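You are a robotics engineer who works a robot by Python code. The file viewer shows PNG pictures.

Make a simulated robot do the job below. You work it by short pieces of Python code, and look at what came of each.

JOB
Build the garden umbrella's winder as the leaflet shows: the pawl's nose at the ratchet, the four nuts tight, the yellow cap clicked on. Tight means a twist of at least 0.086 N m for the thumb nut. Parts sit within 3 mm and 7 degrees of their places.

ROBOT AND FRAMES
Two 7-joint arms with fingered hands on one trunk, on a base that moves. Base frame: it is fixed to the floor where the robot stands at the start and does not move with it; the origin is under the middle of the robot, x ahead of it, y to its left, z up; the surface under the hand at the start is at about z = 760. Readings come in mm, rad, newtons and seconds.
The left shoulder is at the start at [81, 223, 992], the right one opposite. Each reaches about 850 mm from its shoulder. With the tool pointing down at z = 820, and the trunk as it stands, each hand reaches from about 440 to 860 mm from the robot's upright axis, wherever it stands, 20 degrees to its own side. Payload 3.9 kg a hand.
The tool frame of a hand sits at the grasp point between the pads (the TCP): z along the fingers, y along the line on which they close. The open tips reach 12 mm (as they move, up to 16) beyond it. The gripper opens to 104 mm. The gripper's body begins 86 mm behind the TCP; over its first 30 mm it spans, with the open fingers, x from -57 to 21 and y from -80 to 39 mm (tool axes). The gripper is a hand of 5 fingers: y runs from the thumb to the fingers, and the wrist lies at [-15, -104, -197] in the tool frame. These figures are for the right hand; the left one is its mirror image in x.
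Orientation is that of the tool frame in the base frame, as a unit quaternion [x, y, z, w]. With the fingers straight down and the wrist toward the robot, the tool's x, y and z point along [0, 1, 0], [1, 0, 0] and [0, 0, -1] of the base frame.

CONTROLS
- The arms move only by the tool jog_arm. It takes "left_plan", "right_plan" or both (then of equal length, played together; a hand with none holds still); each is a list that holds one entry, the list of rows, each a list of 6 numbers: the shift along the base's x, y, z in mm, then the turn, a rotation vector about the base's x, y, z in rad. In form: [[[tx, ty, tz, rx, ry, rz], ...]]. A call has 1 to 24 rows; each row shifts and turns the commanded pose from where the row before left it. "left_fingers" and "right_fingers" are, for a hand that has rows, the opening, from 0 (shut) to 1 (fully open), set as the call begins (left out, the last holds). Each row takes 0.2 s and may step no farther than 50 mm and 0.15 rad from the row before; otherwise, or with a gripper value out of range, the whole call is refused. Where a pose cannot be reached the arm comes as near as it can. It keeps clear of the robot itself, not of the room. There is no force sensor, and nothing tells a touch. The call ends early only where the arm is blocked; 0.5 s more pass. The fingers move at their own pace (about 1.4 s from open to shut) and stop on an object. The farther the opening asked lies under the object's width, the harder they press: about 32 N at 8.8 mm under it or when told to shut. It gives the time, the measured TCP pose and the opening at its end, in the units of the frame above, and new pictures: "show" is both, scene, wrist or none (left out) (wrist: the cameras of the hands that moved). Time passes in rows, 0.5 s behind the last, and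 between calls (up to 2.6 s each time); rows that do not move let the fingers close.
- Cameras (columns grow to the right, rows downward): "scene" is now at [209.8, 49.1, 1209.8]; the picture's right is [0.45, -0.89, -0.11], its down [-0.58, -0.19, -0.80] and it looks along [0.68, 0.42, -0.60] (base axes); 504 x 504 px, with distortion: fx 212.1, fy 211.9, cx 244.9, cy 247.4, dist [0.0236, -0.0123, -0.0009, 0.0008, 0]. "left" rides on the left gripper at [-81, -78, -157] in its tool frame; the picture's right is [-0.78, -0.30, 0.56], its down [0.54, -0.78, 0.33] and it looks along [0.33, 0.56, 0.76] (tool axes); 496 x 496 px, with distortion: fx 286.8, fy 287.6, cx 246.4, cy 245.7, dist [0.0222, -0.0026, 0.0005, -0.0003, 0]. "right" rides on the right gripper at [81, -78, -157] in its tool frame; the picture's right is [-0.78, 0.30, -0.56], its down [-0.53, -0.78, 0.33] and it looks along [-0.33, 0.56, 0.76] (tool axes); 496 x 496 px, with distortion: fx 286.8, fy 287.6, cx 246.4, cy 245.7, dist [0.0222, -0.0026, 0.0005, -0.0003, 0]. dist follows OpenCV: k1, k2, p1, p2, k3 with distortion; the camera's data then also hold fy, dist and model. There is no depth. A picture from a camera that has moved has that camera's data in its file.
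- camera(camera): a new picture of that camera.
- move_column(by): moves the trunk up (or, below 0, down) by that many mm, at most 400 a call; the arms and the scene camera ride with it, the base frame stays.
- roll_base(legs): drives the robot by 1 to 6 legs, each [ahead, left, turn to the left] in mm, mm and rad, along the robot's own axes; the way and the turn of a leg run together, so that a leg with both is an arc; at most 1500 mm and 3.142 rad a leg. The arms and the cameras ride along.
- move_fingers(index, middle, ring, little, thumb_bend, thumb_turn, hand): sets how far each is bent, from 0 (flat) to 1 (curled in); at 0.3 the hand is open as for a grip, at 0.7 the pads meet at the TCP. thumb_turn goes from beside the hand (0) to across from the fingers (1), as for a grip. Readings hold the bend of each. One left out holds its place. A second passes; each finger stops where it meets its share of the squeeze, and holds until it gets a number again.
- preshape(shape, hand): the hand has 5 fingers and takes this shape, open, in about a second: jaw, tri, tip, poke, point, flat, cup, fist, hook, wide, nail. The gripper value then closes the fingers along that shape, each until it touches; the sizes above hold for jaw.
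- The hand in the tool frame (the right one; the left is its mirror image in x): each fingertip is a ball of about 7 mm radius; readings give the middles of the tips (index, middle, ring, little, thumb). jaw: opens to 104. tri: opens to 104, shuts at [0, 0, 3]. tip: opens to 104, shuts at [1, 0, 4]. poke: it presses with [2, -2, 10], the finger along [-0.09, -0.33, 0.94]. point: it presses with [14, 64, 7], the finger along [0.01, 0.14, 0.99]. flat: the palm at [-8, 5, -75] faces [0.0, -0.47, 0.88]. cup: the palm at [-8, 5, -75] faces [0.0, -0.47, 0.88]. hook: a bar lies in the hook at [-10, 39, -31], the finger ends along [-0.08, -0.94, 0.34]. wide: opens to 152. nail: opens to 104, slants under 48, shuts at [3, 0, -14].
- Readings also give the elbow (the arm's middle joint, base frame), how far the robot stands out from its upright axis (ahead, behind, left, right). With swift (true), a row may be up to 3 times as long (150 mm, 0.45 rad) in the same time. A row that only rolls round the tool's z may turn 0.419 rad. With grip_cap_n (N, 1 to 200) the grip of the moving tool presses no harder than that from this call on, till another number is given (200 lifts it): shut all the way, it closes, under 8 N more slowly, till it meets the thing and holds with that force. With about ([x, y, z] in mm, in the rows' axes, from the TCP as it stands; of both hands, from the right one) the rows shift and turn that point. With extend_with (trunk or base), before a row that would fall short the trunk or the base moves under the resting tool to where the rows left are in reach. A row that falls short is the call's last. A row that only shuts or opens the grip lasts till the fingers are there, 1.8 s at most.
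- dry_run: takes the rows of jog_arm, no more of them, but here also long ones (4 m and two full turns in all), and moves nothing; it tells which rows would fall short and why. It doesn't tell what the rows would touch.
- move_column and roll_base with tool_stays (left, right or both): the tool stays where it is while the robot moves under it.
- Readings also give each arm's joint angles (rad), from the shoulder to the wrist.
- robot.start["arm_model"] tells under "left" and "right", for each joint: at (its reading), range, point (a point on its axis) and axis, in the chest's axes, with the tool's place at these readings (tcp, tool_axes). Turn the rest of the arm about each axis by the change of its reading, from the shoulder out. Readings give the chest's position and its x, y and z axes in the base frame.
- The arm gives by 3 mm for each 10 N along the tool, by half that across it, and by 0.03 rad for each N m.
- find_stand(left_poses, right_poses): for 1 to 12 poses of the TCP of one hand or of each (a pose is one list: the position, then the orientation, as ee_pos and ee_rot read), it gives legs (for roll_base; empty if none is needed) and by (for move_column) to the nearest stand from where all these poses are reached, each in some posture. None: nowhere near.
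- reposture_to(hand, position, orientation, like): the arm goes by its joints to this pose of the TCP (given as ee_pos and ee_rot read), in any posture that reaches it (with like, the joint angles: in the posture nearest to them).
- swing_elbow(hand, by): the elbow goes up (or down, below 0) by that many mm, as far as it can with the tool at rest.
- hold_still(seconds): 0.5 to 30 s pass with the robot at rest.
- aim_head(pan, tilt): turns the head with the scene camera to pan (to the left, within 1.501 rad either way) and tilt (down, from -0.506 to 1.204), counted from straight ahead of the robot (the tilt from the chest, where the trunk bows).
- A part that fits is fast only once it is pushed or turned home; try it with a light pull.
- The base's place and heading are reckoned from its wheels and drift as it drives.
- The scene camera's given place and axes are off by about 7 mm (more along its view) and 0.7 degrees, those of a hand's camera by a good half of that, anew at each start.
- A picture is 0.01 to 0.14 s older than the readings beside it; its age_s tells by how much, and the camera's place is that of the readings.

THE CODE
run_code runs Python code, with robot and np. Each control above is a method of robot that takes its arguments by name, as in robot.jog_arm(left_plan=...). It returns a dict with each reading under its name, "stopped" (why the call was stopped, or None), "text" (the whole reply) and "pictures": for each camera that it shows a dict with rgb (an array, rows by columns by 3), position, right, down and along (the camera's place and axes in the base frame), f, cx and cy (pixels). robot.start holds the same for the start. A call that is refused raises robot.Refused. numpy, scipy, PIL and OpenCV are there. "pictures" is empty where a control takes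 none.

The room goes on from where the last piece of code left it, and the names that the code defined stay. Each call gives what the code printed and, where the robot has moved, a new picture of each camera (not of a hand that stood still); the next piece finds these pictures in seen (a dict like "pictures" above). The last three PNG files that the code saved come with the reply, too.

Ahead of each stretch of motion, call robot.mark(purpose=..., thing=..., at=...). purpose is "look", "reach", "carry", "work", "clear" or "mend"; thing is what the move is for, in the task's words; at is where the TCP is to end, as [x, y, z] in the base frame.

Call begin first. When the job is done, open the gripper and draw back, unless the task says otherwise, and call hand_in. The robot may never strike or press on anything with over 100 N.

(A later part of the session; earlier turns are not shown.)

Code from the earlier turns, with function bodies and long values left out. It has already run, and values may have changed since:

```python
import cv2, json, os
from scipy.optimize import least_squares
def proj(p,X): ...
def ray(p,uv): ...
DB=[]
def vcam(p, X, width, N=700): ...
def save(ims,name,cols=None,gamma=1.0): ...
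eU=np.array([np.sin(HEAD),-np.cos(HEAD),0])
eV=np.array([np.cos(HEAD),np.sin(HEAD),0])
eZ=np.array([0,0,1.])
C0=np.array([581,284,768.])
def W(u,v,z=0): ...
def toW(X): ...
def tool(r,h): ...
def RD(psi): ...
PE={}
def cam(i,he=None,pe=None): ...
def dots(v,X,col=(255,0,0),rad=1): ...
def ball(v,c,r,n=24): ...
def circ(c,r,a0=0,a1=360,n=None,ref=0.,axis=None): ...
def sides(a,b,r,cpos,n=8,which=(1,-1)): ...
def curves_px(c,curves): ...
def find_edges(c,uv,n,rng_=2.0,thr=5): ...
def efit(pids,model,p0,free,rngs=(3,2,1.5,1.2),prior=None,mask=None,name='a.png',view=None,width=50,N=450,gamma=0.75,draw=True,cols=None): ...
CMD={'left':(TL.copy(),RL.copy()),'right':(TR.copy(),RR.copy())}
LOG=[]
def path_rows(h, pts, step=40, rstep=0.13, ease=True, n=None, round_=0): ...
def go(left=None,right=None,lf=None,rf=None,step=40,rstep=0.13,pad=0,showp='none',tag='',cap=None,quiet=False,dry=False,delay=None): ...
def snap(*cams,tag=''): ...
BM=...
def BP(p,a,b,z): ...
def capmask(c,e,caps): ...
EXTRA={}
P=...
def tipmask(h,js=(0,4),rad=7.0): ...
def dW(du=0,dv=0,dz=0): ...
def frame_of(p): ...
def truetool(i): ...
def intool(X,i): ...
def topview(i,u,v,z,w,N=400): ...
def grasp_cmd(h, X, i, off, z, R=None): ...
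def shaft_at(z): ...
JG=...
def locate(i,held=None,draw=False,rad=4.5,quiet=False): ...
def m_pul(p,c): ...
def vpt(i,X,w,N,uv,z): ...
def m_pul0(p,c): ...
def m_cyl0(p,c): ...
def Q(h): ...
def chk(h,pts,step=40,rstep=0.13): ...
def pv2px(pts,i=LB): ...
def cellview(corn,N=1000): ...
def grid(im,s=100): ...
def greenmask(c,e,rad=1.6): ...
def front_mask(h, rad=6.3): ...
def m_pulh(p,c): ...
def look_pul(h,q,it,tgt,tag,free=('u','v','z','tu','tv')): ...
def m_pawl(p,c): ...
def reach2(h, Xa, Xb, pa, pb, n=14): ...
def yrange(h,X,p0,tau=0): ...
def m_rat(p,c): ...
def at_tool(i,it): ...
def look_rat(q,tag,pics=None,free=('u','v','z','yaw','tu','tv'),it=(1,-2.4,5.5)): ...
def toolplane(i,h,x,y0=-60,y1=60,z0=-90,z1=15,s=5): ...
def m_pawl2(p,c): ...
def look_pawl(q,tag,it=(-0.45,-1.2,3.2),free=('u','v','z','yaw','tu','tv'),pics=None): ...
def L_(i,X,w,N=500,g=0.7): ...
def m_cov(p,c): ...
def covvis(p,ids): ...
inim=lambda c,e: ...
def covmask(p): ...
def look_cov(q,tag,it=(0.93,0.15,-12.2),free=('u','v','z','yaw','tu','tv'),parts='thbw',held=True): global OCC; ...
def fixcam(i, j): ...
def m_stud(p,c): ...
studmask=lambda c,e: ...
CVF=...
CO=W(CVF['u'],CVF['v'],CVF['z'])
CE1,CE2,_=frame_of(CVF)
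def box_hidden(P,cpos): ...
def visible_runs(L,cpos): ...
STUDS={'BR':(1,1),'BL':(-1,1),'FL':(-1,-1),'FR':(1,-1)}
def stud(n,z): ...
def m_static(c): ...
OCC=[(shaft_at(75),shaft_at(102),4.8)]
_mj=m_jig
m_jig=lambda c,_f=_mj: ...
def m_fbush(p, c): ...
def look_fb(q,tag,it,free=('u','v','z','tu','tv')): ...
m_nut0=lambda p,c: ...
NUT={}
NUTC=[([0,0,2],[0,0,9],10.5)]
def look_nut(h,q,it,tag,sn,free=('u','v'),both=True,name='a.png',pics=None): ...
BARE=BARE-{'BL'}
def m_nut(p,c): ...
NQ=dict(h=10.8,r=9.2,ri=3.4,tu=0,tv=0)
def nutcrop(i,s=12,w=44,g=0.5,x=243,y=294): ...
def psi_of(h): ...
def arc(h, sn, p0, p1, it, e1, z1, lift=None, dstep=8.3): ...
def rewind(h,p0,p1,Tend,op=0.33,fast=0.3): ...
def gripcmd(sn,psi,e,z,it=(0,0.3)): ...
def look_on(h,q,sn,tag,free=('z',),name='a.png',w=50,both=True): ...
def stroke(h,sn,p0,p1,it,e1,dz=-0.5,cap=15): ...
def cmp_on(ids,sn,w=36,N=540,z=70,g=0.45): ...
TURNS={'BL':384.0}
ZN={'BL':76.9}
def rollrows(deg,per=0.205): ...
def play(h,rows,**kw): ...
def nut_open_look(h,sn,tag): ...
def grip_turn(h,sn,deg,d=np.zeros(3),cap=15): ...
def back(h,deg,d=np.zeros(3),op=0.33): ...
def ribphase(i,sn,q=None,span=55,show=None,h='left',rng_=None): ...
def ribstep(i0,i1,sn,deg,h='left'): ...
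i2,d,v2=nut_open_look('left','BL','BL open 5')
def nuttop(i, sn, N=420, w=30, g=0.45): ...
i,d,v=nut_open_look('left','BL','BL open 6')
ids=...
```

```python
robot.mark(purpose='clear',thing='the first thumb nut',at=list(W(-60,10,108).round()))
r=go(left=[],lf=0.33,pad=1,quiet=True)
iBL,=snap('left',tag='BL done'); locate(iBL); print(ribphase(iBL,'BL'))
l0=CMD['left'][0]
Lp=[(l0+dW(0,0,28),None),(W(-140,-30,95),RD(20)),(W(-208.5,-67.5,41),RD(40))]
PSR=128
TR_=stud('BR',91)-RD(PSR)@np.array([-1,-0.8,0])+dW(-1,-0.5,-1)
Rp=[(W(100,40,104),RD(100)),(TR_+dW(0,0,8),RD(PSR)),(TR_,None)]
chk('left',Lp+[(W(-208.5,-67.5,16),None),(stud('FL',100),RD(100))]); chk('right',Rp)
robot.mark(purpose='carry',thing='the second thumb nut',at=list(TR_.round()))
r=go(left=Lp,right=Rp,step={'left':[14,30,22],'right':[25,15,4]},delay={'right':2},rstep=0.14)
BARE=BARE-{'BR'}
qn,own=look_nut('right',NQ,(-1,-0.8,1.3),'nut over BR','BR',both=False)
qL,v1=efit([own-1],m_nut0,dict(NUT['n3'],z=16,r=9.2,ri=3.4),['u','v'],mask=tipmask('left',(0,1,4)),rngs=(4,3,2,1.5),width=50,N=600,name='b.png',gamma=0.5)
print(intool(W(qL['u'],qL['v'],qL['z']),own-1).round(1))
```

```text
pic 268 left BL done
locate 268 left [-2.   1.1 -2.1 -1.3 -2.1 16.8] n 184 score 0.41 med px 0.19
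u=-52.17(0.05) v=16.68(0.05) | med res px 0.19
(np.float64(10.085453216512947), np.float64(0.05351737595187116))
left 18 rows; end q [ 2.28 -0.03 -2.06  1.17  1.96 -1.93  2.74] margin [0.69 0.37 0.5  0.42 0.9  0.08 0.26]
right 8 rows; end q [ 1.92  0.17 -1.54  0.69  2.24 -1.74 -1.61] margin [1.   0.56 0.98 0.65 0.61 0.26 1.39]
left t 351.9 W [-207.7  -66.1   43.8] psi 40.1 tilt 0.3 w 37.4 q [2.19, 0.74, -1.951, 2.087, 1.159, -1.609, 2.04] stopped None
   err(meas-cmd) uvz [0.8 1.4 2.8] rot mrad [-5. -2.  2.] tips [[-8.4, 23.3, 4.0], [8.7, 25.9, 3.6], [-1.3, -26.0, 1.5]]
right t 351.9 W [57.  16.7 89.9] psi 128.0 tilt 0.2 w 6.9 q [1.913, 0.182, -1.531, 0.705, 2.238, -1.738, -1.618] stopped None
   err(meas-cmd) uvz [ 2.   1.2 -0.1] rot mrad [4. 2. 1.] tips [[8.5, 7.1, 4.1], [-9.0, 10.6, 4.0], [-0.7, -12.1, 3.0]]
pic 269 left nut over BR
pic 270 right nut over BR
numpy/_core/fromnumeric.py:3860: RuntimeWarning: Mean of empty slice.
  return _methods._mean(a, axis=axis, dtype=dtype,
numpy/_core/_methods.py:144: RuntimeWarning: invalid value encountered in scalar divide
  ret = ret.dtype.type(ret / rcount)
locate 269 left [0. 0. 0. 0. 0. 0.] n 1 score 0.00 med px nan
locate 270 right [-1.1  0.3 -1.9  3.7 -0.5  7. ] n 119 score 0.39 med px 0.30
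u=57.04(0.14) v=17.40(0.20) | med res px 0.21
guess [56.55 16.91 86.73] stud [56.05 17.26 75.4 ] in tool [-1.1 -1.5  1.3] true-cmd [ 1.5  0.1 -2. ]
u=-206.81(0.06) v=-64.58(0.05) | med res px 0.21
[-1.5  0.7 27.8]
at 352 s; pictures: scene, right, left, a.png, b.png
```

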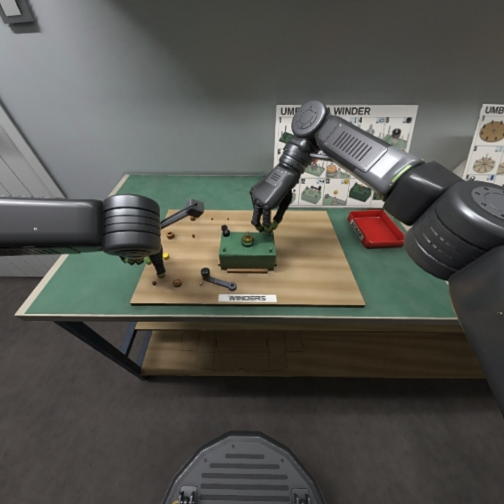

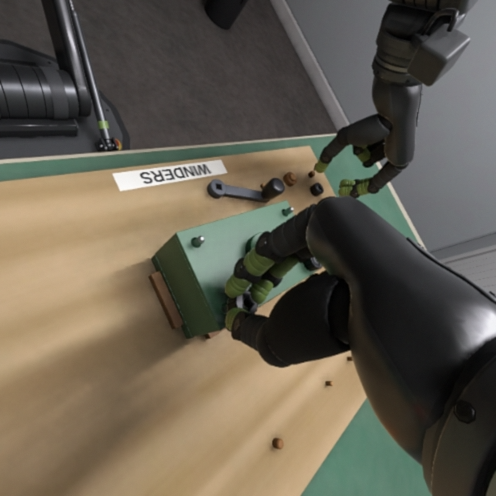

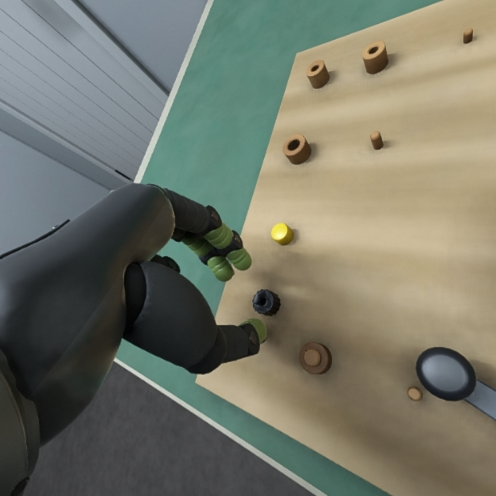

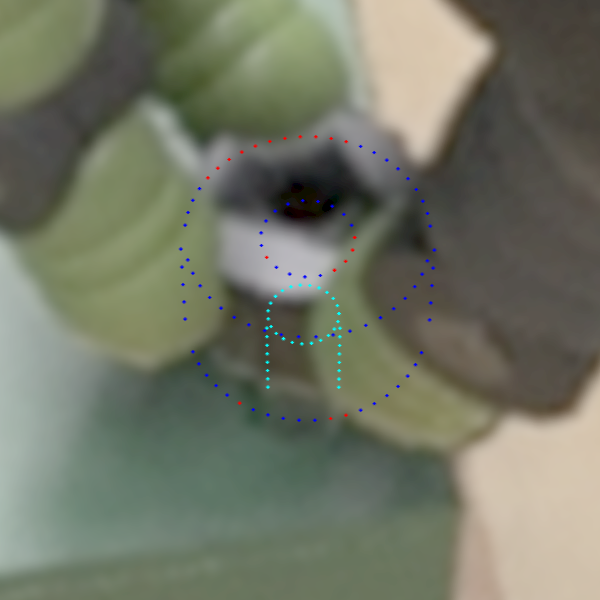

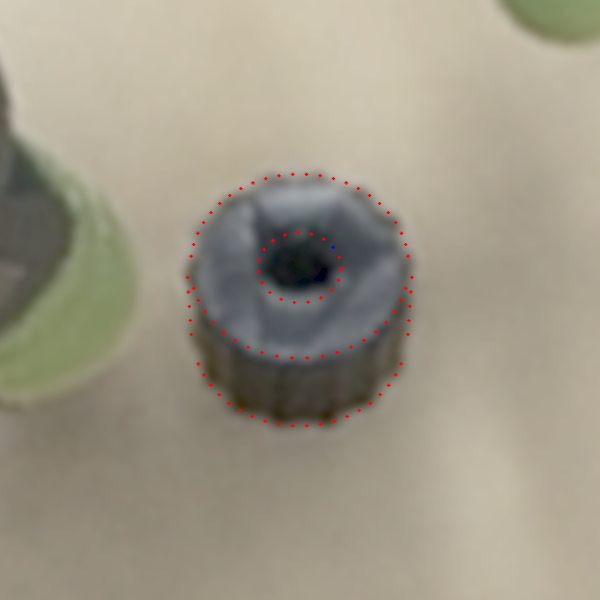

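```python
save([nutcrop(k,s=10,w=50,x=240,y=300) for k in (230,232,249,270)],'a.png',4)
for k in (230,232,249,270): print(DB[k]['read']['right_fingertips'],DB[k]['read']['right_bend'])
lv=[locate(k,draw=True) for k in (264,268,270)]; save(lv,'b.png')
```

```text
[[9.6, 8.8, 5.0], [-9.3, 11.7, 4.0], [-24.4, -6.2, -65.3], [-37.2, -6.7, -70.0], [-1.0, -14.9, 3.9]] [0.67, 0.66, 1.0, 1.0, 0.67, 1.0]
[[9.6, 8.8, 5.0], [-9.3, 11.7, 4.0], [-24.5, -4.2, -66.0], [-36.5, -5.1, -69.7], [-0.7, -15.1, 3.6]] [0.68, 0.66, 1.0, 1.0, 0.67, 1.0]
[[8.0, 8.1, 4.4], [-10.3, 11.8, 4.2], [-24.5, -4.2, -66.0], [-36.5, -5.1, -69.7], [-1.7, -14.7, 2.8]] [0.68, 0.67, 1.0, 1.0, 0.66, 1.0]
[[8.5, 7.1, 4.1], [-9.0, 10.6, 4.0], [-24.5, -4.2, -66.0], [-36.5, -5.1, -69.7], [-0.7, -12.1, 3.0]] [0.7, 0.67, 1.0, 1.0, 0.66, 1.0]
locate 264 left [-0.1  0.4 -2.1  0.2  1.6  7.6] n 147 score 0.43 med px 0.23
locate 268 left [-2.   1.1 -2.1 -1.3 -2.1 16.8] n 176 score 0.40 med px 0.18
locate 270 right [-1.1  0.3 -1.9  3.7 -0.5  7. ] n 119 score 0.39 med px 0.30
at 352 s; pictures: a.png
```

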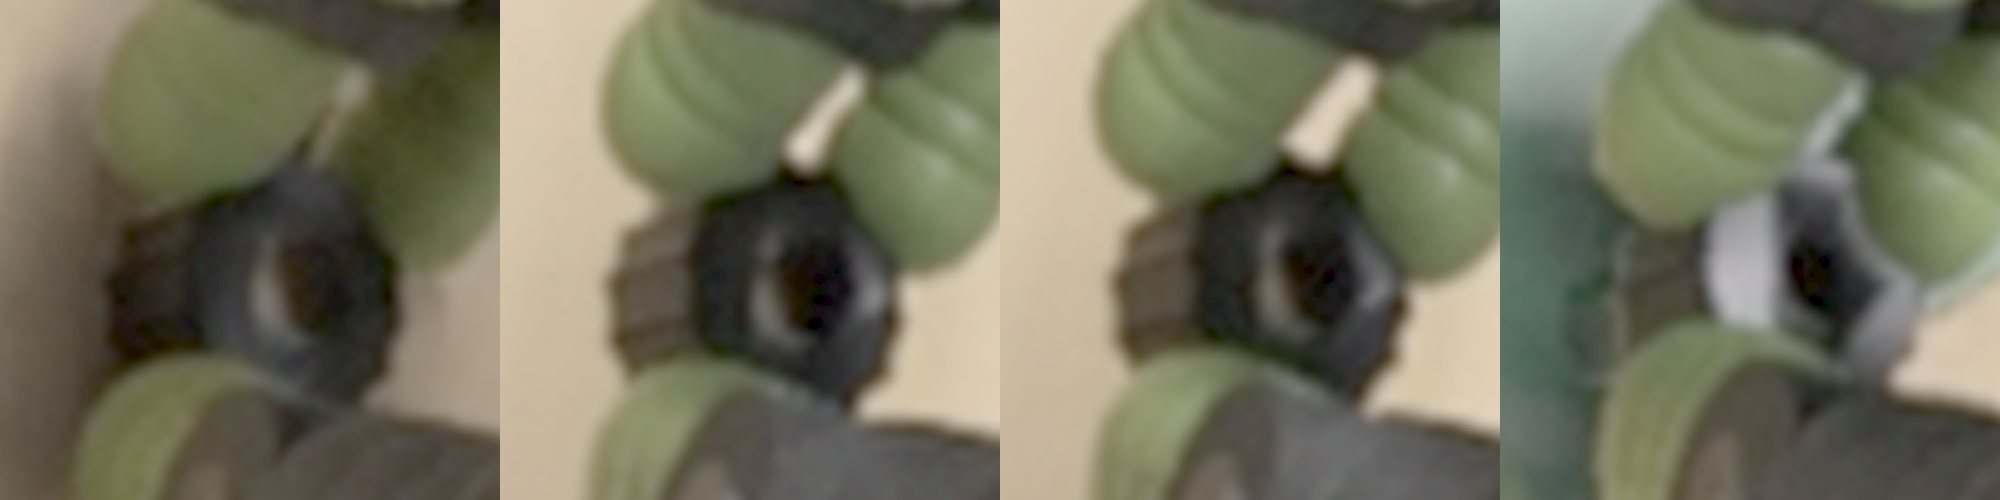

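```python
def px_tool(i,uv,z):
    c=cam(i); T,R=truetool(i); d=R.T@ray(c,uv)[0]; o=R.T@(c['position']-T); return o+d*(z-o[2])/d[2]
for z in (0,1,2,3): print(z,px_tool(270,(246.3,302.9),z).round(1))
def circum(tp):
    P=np.array([tp[0],tp[1],tp[4]])[:,:2]; f=lambda x: np.linalg.norm(P-x[:2],axis=1)-x[2]-np.array([0,0,0.8]); return least_squares(f,[0,0,14]).x.round(1)
for k in (230,232,249,270): print(circum(DB[k]['read']['right_fingertips']))
for k in (239,245,255,260,265): print('left',circum(DB[k]['read']['left_fingertips']))
save([cv2.resize(v['rgb'],(600,600)) for v in lv],'b.png')
```

```text
0 [-2.5 -0.3  0. ]
1 [-3.1  0.2  1. ]
2 [-3.6  0.7  2. ]
3 [-4.2  1.2  3. ]
[-1.4 -0.  14.1]
[-1.4 -0.1 14.2]
[-3.2 -0.1 13.9]
[-1.9  0.8 12.1]
left [-1.1  1.6 13.6]
left [ 0.1  0.9 13.7]
left [ 0.8  0.  13.9]
left [ 0.9 -0.5 14.6]
left [ 0.3  0.4 14.5]
at 352 s; pictures: b.png
```

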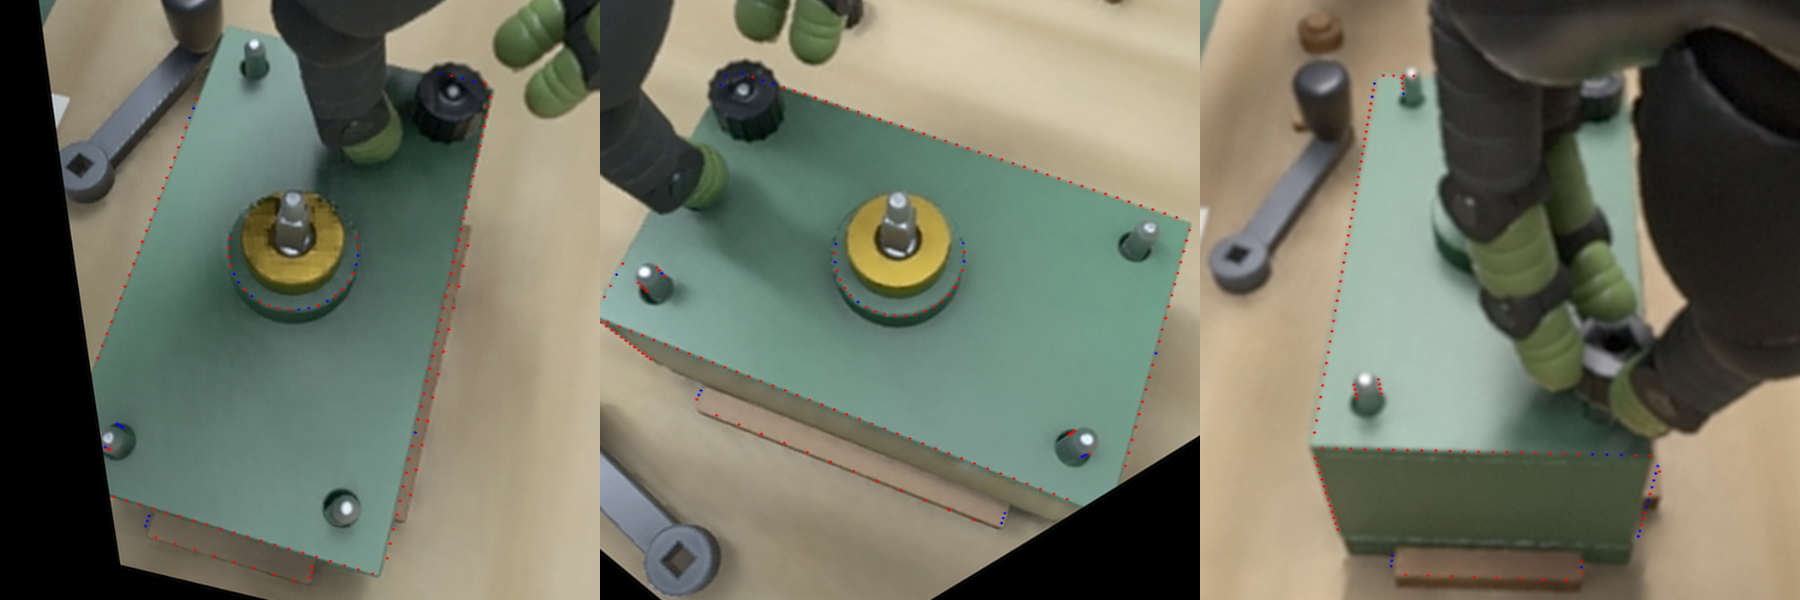

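```python
def set_cover(u,v,yaw):
    global CO,CE1,CE2
    CVF.update(u=u,v=v,yaw=yaw); CO=W(u,v,CVF['z']); CE1,CE2,_=frame_of(CVF)
BM0=dict(BM)
def m_jig(c):
    global BM
    b=BM; BM=BM0; L=_mj(JG,c); BM=b; return L
def m_studs(c):
    L=[]
    for n in BARE:
        L+=sides(stud(n,65.5),stud(n,72.5),2.8,c['position'],6); L.append(ball(c,stud(n,72.7),2.8,16)[[10,11,12,13,14]] if 0 else ball(c,stud(n,72.7),2.8,16)[[2,3,4,5,6]])
    return L[:0]+[l for l in L if len(l)==6]
def bundle(ids,rngs=(3,2,1.5,1.2),show=True):
    x=np.r_[CVF['u'],CVF['v'],CVF['yaw'],BM['u'],BM['v'],BM['yaw'],np.zeros(6*len(ids))]; x0=x.copy(); sg=np.r_[2,2,2,0.7,0.7,0.5,np.tile([1,1,1,2,2,2.],len(ids))]
    def setx(x): set_cover(*x[:3]); BM.update(u=x[3],v=x[4],yaw=x[5])
    def comps(c):
        global visible_runs
        vr=visible_runs; visible_runs=lambda L,p:L; L=m_static(c); visible_runs=vr; return L
    for rg in rngs:
        setx(x); E=[]
        for k,i in enumerate(ids):
            c=cam(i,pe=x[6+6*k:12+6*k]); L=comps(c); uv,n=curves_px(c,L); P=np.vstack(L); e,w=find_edges(c,uv,n,rg)
            w=w*inim(c,uv)*capmask(c,uv,OCC)*~box_hidden(P,c['position']); E.append((e,n,w,c))
        def f(y):
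            setx(y); out=[(y-x0)/sg]
            for k,(i,(e,n,w,c0)) in enumerate(zip(ids,E)): out.append(w*((proj(cam(i,pe=y[6+6*k:12+6*k]),np.vstack(comps(c0)))-e)*n).sum(1)/0.35)
            return np.concatenate(out)
        x=least_squares(f,x,loss='cauchy',diff_step=None).x
    setx(x); print('cover',x[:3].round(2),'base',x[3:6].round(2),'was',x0[:6].round(2))
    vs=[]
    for k,(i,(e,n,w,c0)) in enumerate(zip(ids,E)):
        PE[i]=x[6+6*k:12+6*k]; print(i,PE[i].round(1)); v=vcam(cam(i),W(2,-9,50),170,640); v['rgb']=(255*(v['rgb']/255.)**.7).astype(np.uint8); dots(v,np.vstack(comps(c0))[w>0]); vs.append(v)
    save(vs,'b.png')
OCC=[(shaft_at(75),shaft_at(102),4.8),(stud('BL',68),stud('BL',71),10.5),(CO+13*eZ,CO+14*eZ,12)]
set_cover(2.2,-11.3,0.0); BARE=BARE|{'BR'}
EXTRA[270]=[(truetool(270)[0]-2*eZ,truetool(270)[0]-9*eZ,11)]
bundle([264,268,270],rngs=(4,3,2,1.5,1.2)); BARE=BARE-{'BR'}
```

```text
cover [ 1.79 -9.92 -0.09] base [ 1.68 -9.94 -1.03] was [  2.2  -11.3    0.     2.27 -10.18   0.47]
264 [  1.5   1.   -2.6 -11.9  20.1  -1.8]
268 [-0.6  1.  -2.1 -0.9 -4.6  2. ]
270 [-0.5 -0.4  0.6  0.   1.1 -0.8]
at 352 s; pictures: b.png
```

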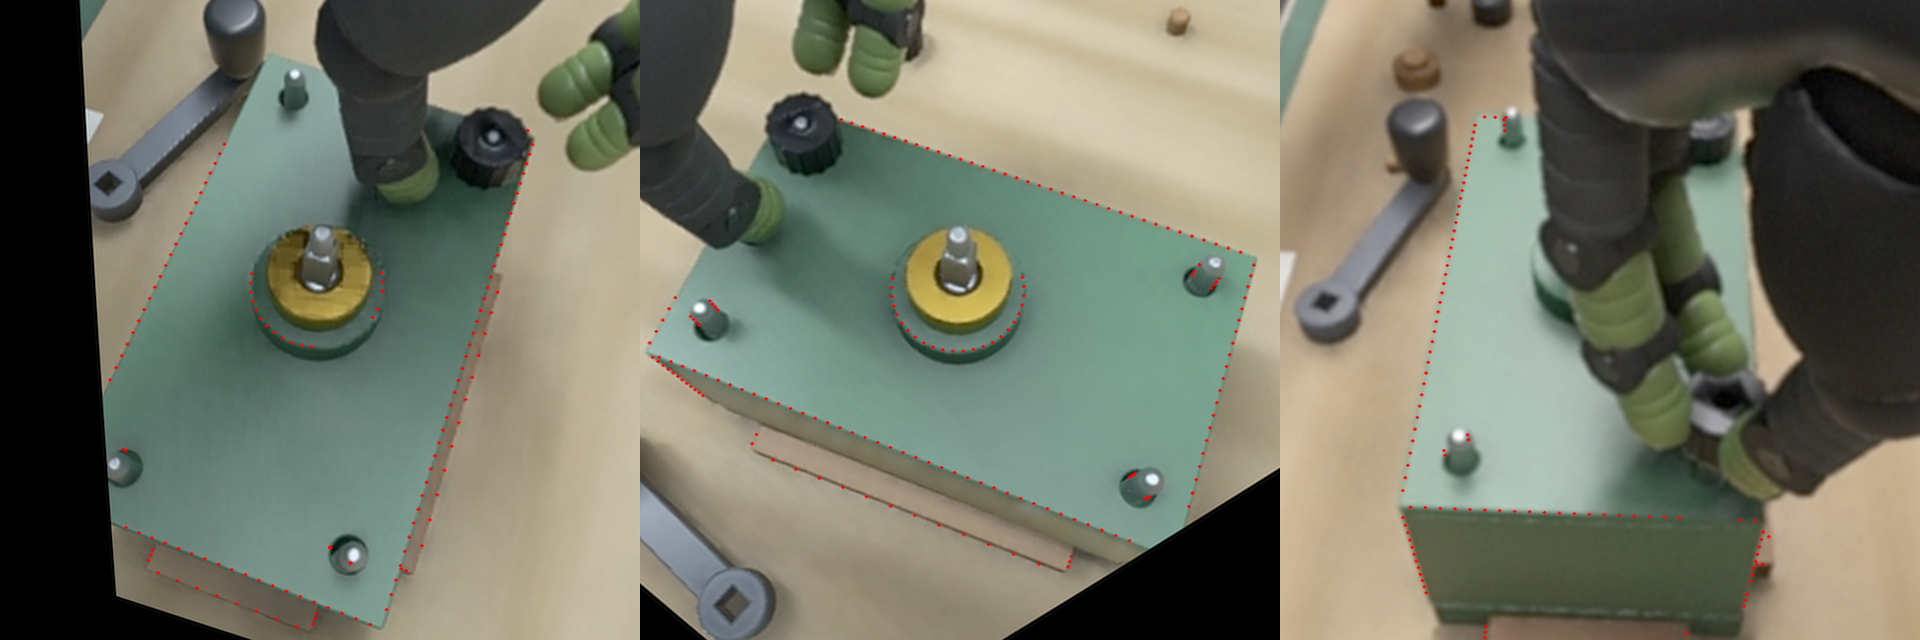

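```python
print(NQ)
for i in (268,269,270): print(i,DB[i]['cam'],DB[i].get('tag'))
save([cv2.resize(DB[i]['rgb'],None,fx=1.3,fy=1.3,interpolation=cv2.INTER_CUBIC) for i in (268,269,270)],'a.png')
```

```text
{'h': 10.8, 'r': 9.2, 'ri': 3.4, 'tu': 0, 'tv': 0}
268 left BL done
269 left nut over BR
270 right nut over BR
at 352 s; pictures: a.png
```

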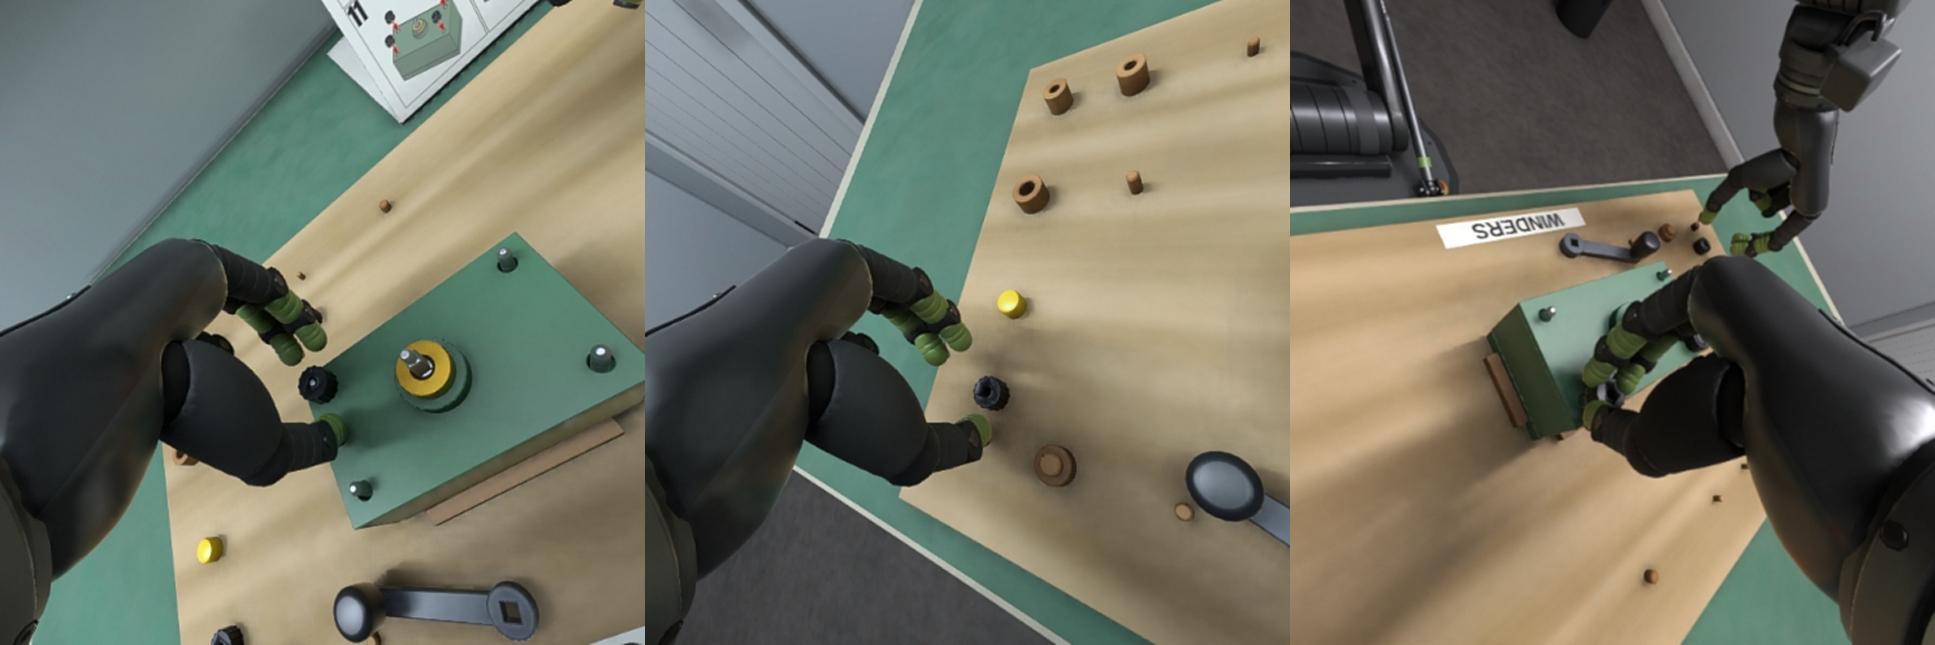

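```python
OCC0=list(OCC)
BARE.add('BR'); occ=OCC[:]; 
bundle([268,270])
BARE.discard('BR')
vs=[]
for i,names in ((268,('BR','FR','FL')),(270,('BR','FR','FL'))):
    for n in names:
        v=vcam(cam(i),stud(n,70),30,450); v['rgb']=(255*(v['rgb']/255.)**.6).astype(np.uint8)
        dots(v,np.vstack([circ(stud(n,75.2),2.5,n=16)]+sides(stud(n,64),stud(n,74),2.85,v['position'],8)),(0,255,255))
        k=STUDS[n]; dots(v,circ(CO+k[0]*54.1*CE1+k[1]*27.09*CE2,4.02,n=20),(255,0,0)); vs.append(v)
save(vs,'a.png',3)
```

```text
cover [ 1.83 -9.78 -0.13] base [ 1.1  -9.13 -0.77] was [ 1.79 -9.92 -0.09  1.68 -9.94 -1.03]
268 [-0.4  1.  -2.1 -1.4 -2.7  1.1]
270 [-0.4 -0.4  0.5  0.1  0.6 -1.2]
at 352 s; pictures: b.png, a.png
```

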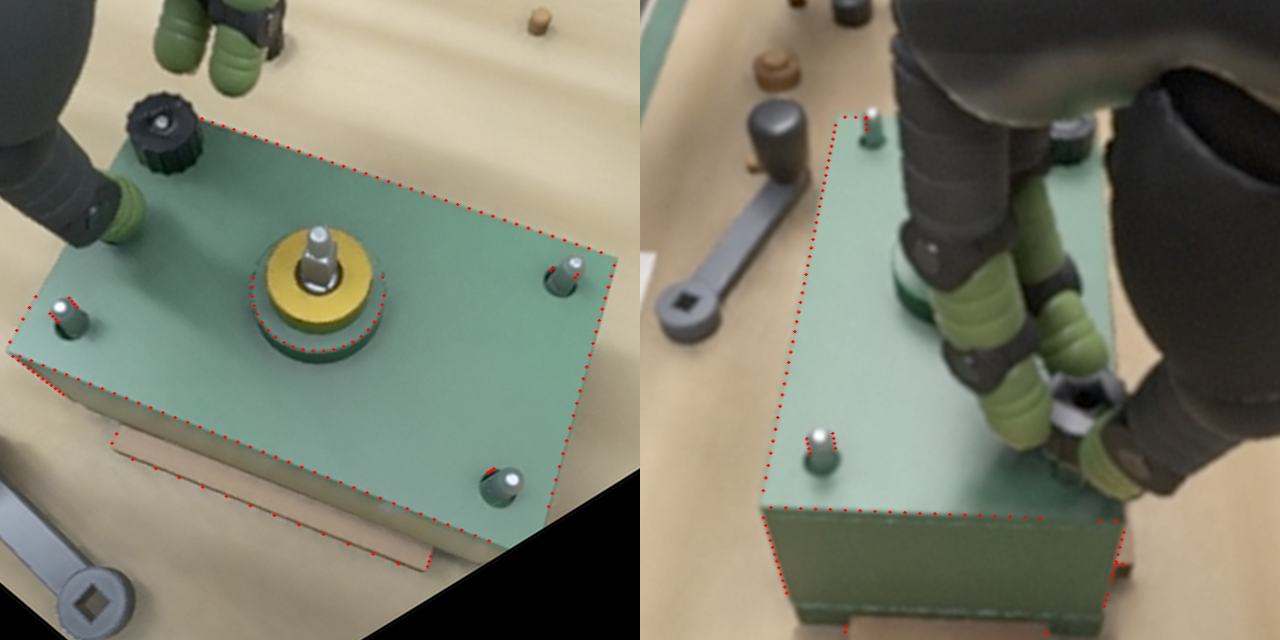

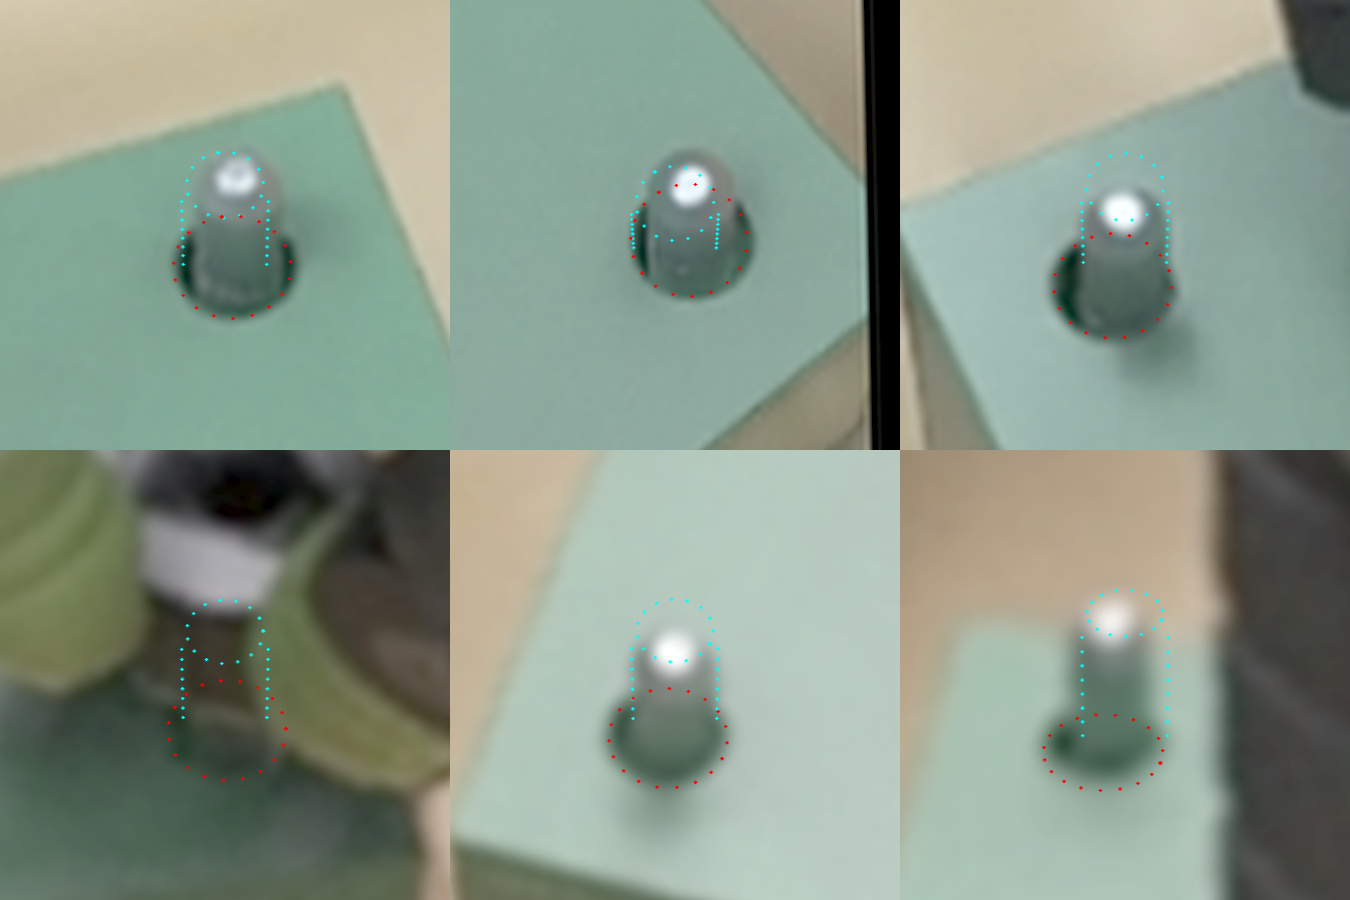

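```python
clk=[(268,'BR',238,230),(268,'FR',693-450,215),(268,'FL',1126-900,245),(270,'FR',673-450,690-450),(270,'FL',1110-900,680-450)]
V=[vcam(cam(i),stud(n,70),30,450) for i,n,_,_ in clk]
def f(x):
    b=dict(BM,u=x[0],v=x[1],yaw=x[2]); return [(proj(v,BP(b,STUDS[n][0]*54,STUDS[n][1]*27,69)[None])[0,0]-px)/15 for v,(i,n,px,py) in zip(V,clk)]
r_=least_squares(f,[1.8,-9.8,0]); print(r_.x,r_.fun)
BM.update(u=r_.x[0],v=r_.x[1],yaw=r_.x[2]); print(toW(stud('BR',75.4)))
T,R=truetool(270); print(toW(T),toW(CMD['right'][0]), DB[270]['read']['right_fingertips'])
c=nutcrop(270,x=240,y=300); save([c],'a.png')
print('stud in tool',intool(stud('BR',75.4),270))
```

```text
[ 2.61035025 -9.27472615 -0.14340992] [ 0.11084541 -0.12805456 -0.02299235  0.00636722 -0.03160123]
[56.67776136 17.59002875 75.4       ]
[57.35277891 16.26706664 90.36249725] [55.03338316 15.48326037 90.        ] [[8.5, 7.1, 4.1], [-9.0, 10.6, 4.0], [-24.5, -4.2, -66.0], [-36.5, -5.1, -69.7], [-0.7, -12.1, 3.0]]
stud in tool [-1.44038696 -0.34359536 14.96293517]
at 352 s; pictures: a.png
```

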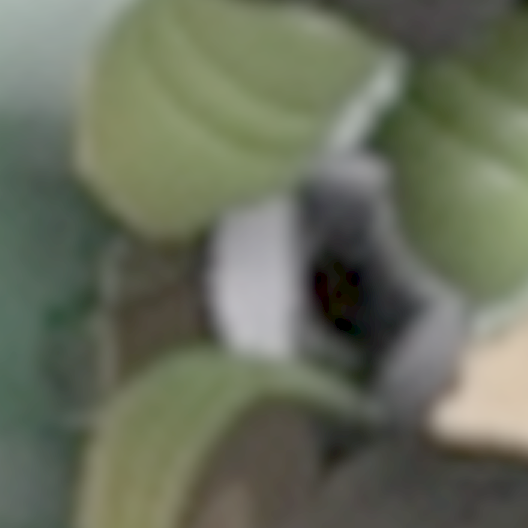

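```python
print(qL)
XL=W(qL['u'],qL['v'],qL['z']); print(intool(XL,269), toW(truetool(269)[0]), toW(CMD['left'][0]))
itR=np.array([-2.2,0.3,0.5]); T,R=truetool(270)
dR_=R@np.r_[intool(stud('BR',75.4),270)[:2]-itR[:2],0]; dR_[2]=0
P1=CMD['right'][0]+dR_; print(toW(P1))
TL,RL=grasp_cmd('left',XL,269,(0.0,0.3),15.5); TL[2]=W(0,0,14.9)[2]; print(toW(TL))
robot.mark(purpose='carry',thing='the second thumb nut',at=[float(x) for x in P1+dW(0,0,-12.3)])
r=go(right=[(P1+dW(0,0,-1),None),(P1+dW(0,0,-12.3),None)],left=[(TL+dW(0,0,14),None),(TL,None)],step={'right':2.5,'left':6})
a,b=snap('left','right',tag='nut on BR')
locate(b,('right',NUTC)); print(toW(truetool(b)[0]),'stud in tool',intool(stud('BR',75.4),b))
save([nutcrop(270,x=240,y=300),nutcrop(b,x=240,y=300),nutcrop(a)],'a.png')
```

```text
{'u': np.float64(-206.81166331717947), 'v': np.float64(-64.57585303635516), 'z': 16, 'r': 9.2, 'ri': 3.4}
[-1.46158287  0.66517489 27.8064585 ] [-207.65129168  -66.07012233   43.8       ] [-208.5  -67.5   41. ]
[56.00806264 15.28024784 90.        ]
[-207.46753536  -66.23554404   14.9       ]
left t 353.4 W [-207.1  -65.4   18.2] psi 40.1 tilt 0.3 w 37.4 q [2.131, 0.731, -1.974, 2.079, 1.098, -1.583, 2.07] stopped None
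   err(meas-cmd) uvz [0.4 0.8 3.3] rot mrad [-5. -2.  2.] tips [[-8.4, 23.3, 4.0], [8.7, 25.9, 3.6], [-1.3, -26.0, 1.5]]
right t 353.4 W [58.4 15.6 80.2] psi 128.0 tilt 0.4 w 7.9 q [1.894, 0.19, -1.527, 0.719, 2.227, -1.721, -1.621] stopped None
   err(meas-cmd) uvz [2.4 0.3 2.5] rot mrad [5. 4. 1.] tips [[9.4, 5.9, 2.9], [-8.6, 9.3, 3.3], [0.3, -13.7, 3.2]]
pic 271 left nut on BR
pic 272 right nut on BR
locate 272 right [-0.8  0.7 -0.8  0.6 -0.7 -5.2] n 108 score 0.51 med px 0.26
[57.66381483 14.89375435 79.4471109 ] stud in tool [-2.73003281 -0.89526524  4.04558088]
at 353 s; pictures: scene, right, left, a.png
```

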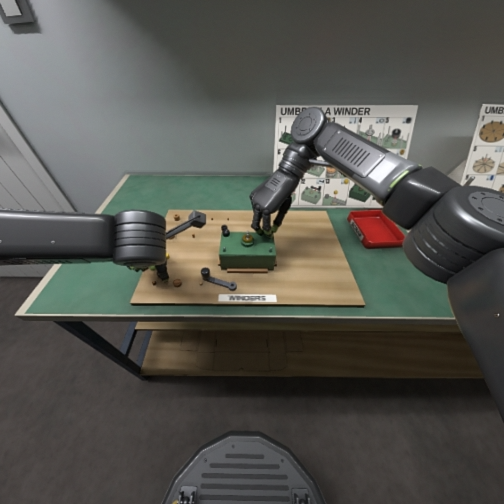

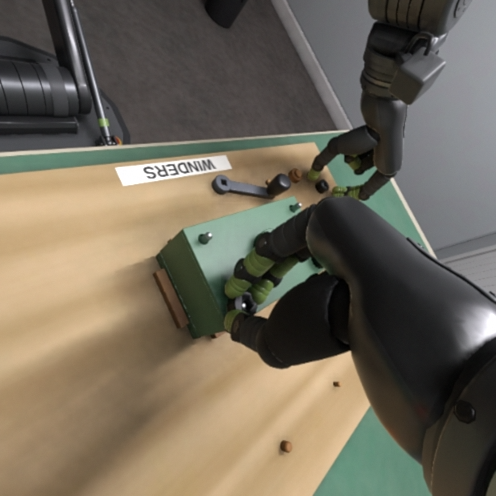

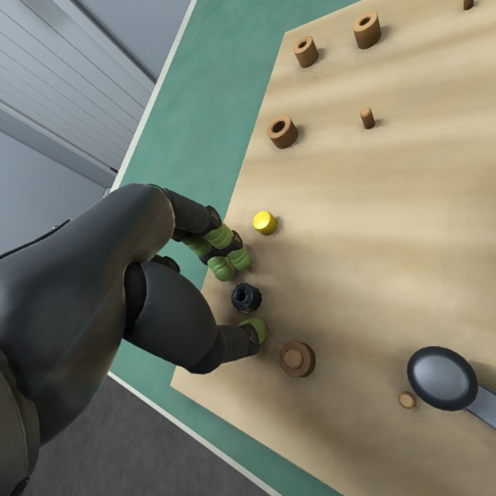

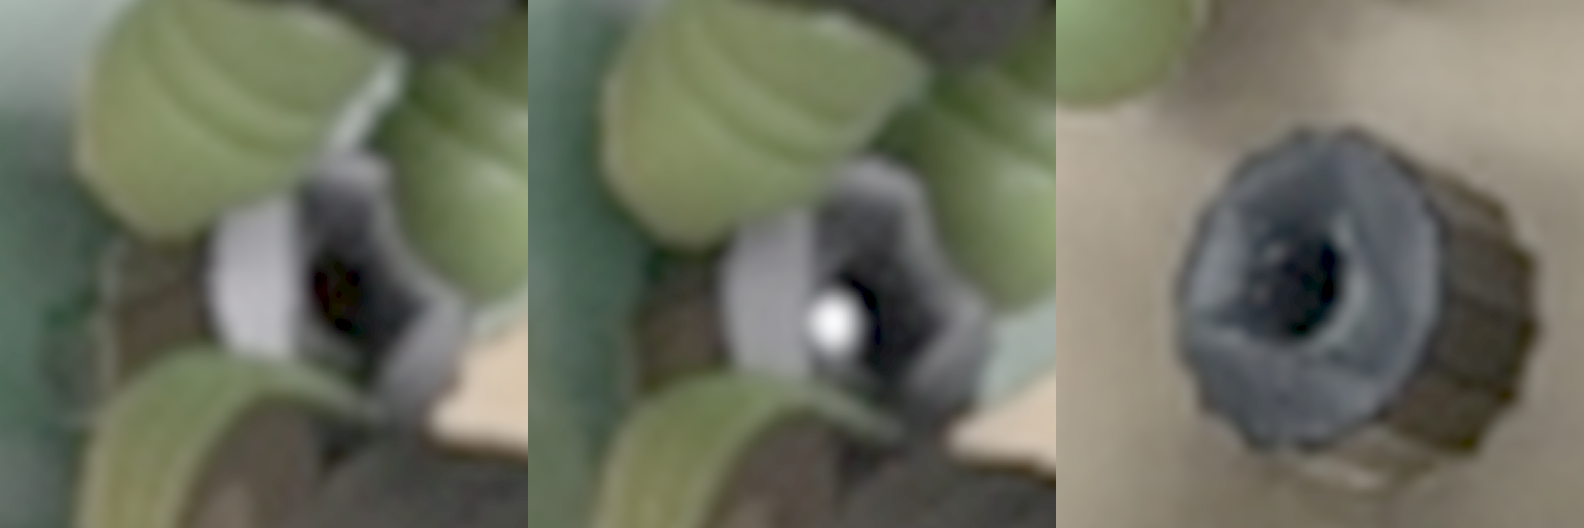

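```python
rowsE=[]
for h,(T,R),r in LOG:
    if h=='right' and R[2,2]<-0.98:
        Tm,Rm=tool(r,h); p=toW(T); rowsE.append((np.degrees(np.arctan2(-(R[:,1]@eU),R[:,1]@eV)),*p,*(toW(Tm)-p)))
rowsE=np.array(rowsE)
for lo,hi in ((-130,-60),(-60,-20),(-20,20),(20,60),(60,100),(100,170)):
    k=(rowsE[:,0]>=lo)&(rowsE[:,0]<hi)
    if k.any(): print(lo,hi,k.sum(),rowsE[k,4:].mean(0).round(1),rowsE[k,4:].std(0).round(1))
print(circum([DB[272]['read']['right_fingertips'][j] for j in (0,1,4)]))
P=arc('right','BR',128,-100,(-1.6,0.5),(0.8,1.0),76.3)
print(toW(P[0][0]),toW(P[13][0]),toW(P[-1][0]),len(P))
rows,_=path_rows('right',[P[k] for k in range(1,len(P),2)],50,0.3); print(len(rows))
print(robot.dry_run(right_plan=[rows])['text'])
```

```text
-130 -60 6 [1.6 1.1 0.8] [0.9 0.9 0.3]
-20 20 31 [0.8 0.5 1.2] [1.1 1.  1.1]
20 60 7 [ 0.2 -0.1  1.3] [0.6 1.  0.9]
60 100 14 [0.9 0.4 0.5] [0.6 1.  0.7]
100 170 2 [2.2 0.8 1.2] [0.2 0.5 1.3]
Traceback (most recent call last):
  File "code226", line 10, in <module>
    print(circum([DB[272]['read']['right_fingertips'][j] for j in (0,1,4)]))
          ~~~~~~^^^^^^^^^^^^^^^^^^^^^^^^^^^^^^^^^^^^^^^^^^^^^^^^^^^^^^^^^^^
  File "code218", line 5, in circum
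    P=np.array([tp[0],tp[1],tp[4]])[:,:2]; f=lambda x: np.linalg.norm(P-x[:2],axis=1)-x[2]-np.array([0,0,0.8]); return least_squares(f,[0,0,14]).x.round(1)
                            ~~^^^
IndexError: list index out of range
at 353 s; pictures: none, as the robot has not moved
```

```python
print(circum(DB[272]['read']['right_fingertips']),circum(DB[270]['read']['right_fingertips']))
P=arc('right','BR',128,-100,(-1.6,0.5),(1.2,0.8),76.3)
print(toW(P[0][0]),toW(P[13][0]),toW(P[-1][0]),len(P))
rows,_=path_rows('right',[P[k] for k in range(1,len(P),2)],50,0.3); print(len(rows))
print(robot.dry_run(right_plan=[rows])['text'])
```

```text
[-1.1 -0.6 12.4] [-1.9  0.8 12.1]
[55.91980214 15.13429393 77.65      ] [54.04624915 15.91780585 77.        ] [55.26319457 18.45254524 76.3       ] 28
14
every row is in reach
right fingertips at the last pose, as now bent (base frame): [[616.0, 224.0, 842.0], [598.0, 221.0, 842.0], [583.0, 236.0, 910.0], [571.0, 237.0, 914.0], [608.0, 245.0, 841.0]]
at 353 s; pictures: scene
```

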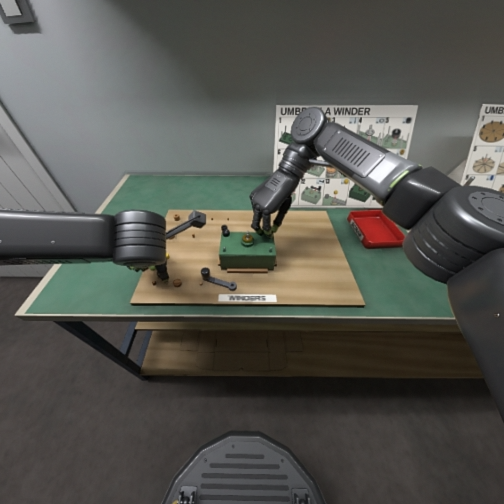

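```python
P=arc('right','BR',128,-77,(-1.6,0.5),(1.2,0.8),76.4,dstep=8.55); print(len(P),C0)
robot.mark(purpose='work',thing='the second thumb nut',at=[float(x) for x in P[-1][0]])
r=go(right=P,rstep=0.1499,cap=15)
TURNS['BR']=205.; ZN['BR']=78-205/360
b,=snap('right',tag='BR stroke 1'); locate(b,('right',NUTC)); print(toW(truetool(b)[0]),'stud in tool',intool(stud('BR',75.4),b),circum(r['right_fingertips']))
save([nutcrop(272,x=240,y=300),nutcrop(b,x=240,y=300)]+cmp_on([b],'BR',N=528),'a.png')
```

```text
24 [581. 284. 768.]
right t 358.5 W [56.5 20.  77.4] psi -76.9 tilt 0.1 w 7.3 q [2.203, -0.023, -2.032, 1.134, 1.663, -1.801, 2.346] stopped None
   err(meas-cmd) uvz [1.9 1.8 1. ] rot mrad [-2. -0.  1.] tips [[9.4, 5.9, 2.9], [-8.9, 11.1, 2.6], [-0.3, -12.1, 3.0]]
pic 273 right BR stroke 1
locate 273 right [ 1.1  1.4  0.2  1.6 -3.8 -2.5] n 101 score 0.47 med px 0.14
[55.31882208 21.25098206 77.64048941] stud in tool [-3.88049906  0.50148226  2.22695544] [-1.9  0.9 12.3]
at 359 s; pictures: scene, right, a.png
```

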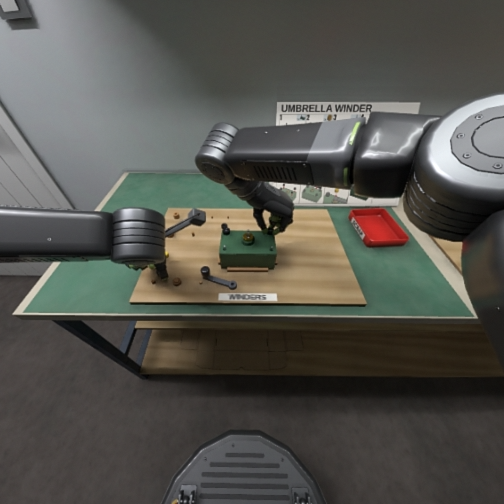

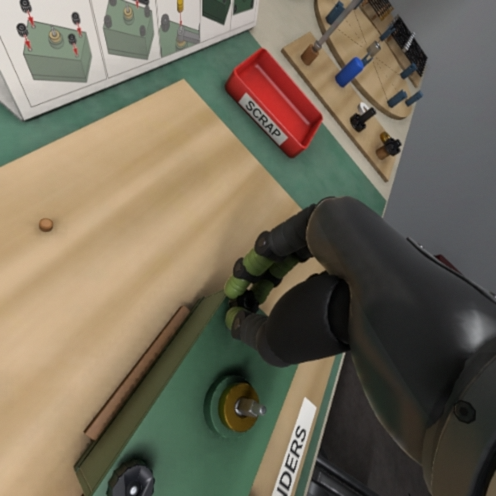

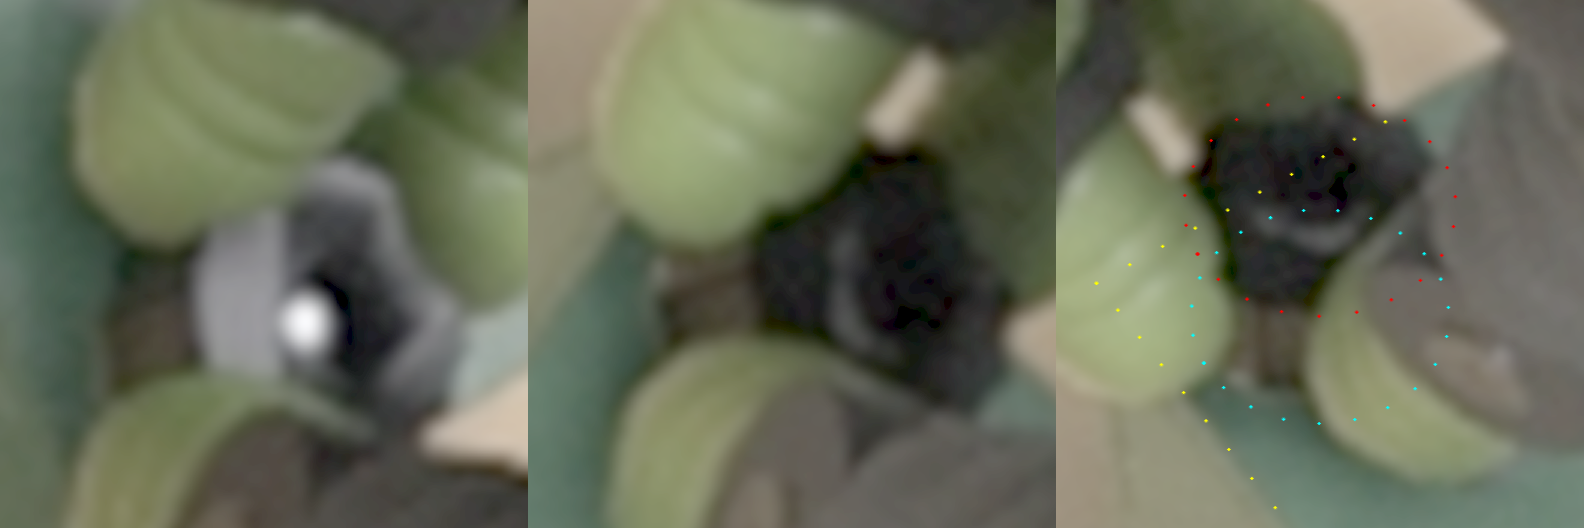

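```python
S=stud('BR',0); Tc=S+dW(-1.6,-0.6,77.6); d=Tc-CMD['right'][0]; print(toW(C0+d))
r=back('right',212,d)
i1,d,v=nut_open_look('right','BR','BR open 1'); print(ribphase(i1,'BR',h='right'))
save([v,nuttop(i1,'BR',500),locate(i1,draw=True)],'a.png')
```

```text
[ 0.44710672 -1.24651658  1.2       ]
right t 362.5 psi 135.0 err [ 2.1  0.4 -1.2] rot [ 0.  4. -1.] tips [[8.9, 24.1, 3.7], [-8.0, 24.1, 4.1], [0.1, -25.2, 2.5]] None
pic 274 right BR open 1
u=56.28(0.06) v=17.47(0.06) | med res px 0.20
nut in tool [ 0.4  0.  -1.8] correction [ 0.4 -0.1  2.7]
u=56.28(0.06) v=17.47(0.06) | med res px 0.20
(np.float64(19.491176437684572), np.float64(0.034870129555270496))
locate 274 right [ 0.2  1.2 -0.8 -0.2  0.3 -2.2] n 96 score 0.59 med px 0.10
Traceback (most recent call last):
  File "code229", line 5, in <module>
    save([v,nuttop(i1,'BR',500),locate(i1,draw=True)],'a.png')
    ~~~~^^^^^^^^^^^^^^^^^^^^^^^^^^^^^^^^^^^^^^^^^^^^^^^^^^^^^^
  File "code9", line 18, in save
    im=np.vstack([np.hstack(ims[i:i+cols]) for i in range(0,len(ims),cols)])
                  ~~~~~~~~~^^^^^^^^^^^^^^^
ValueError: all the input array dimensions except for the concatenation axis must match exactly, but along dimension 0, the array at index 0 has size 500 and the array at index 2 has size 700
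at 363 s; pictures: scene, right
```

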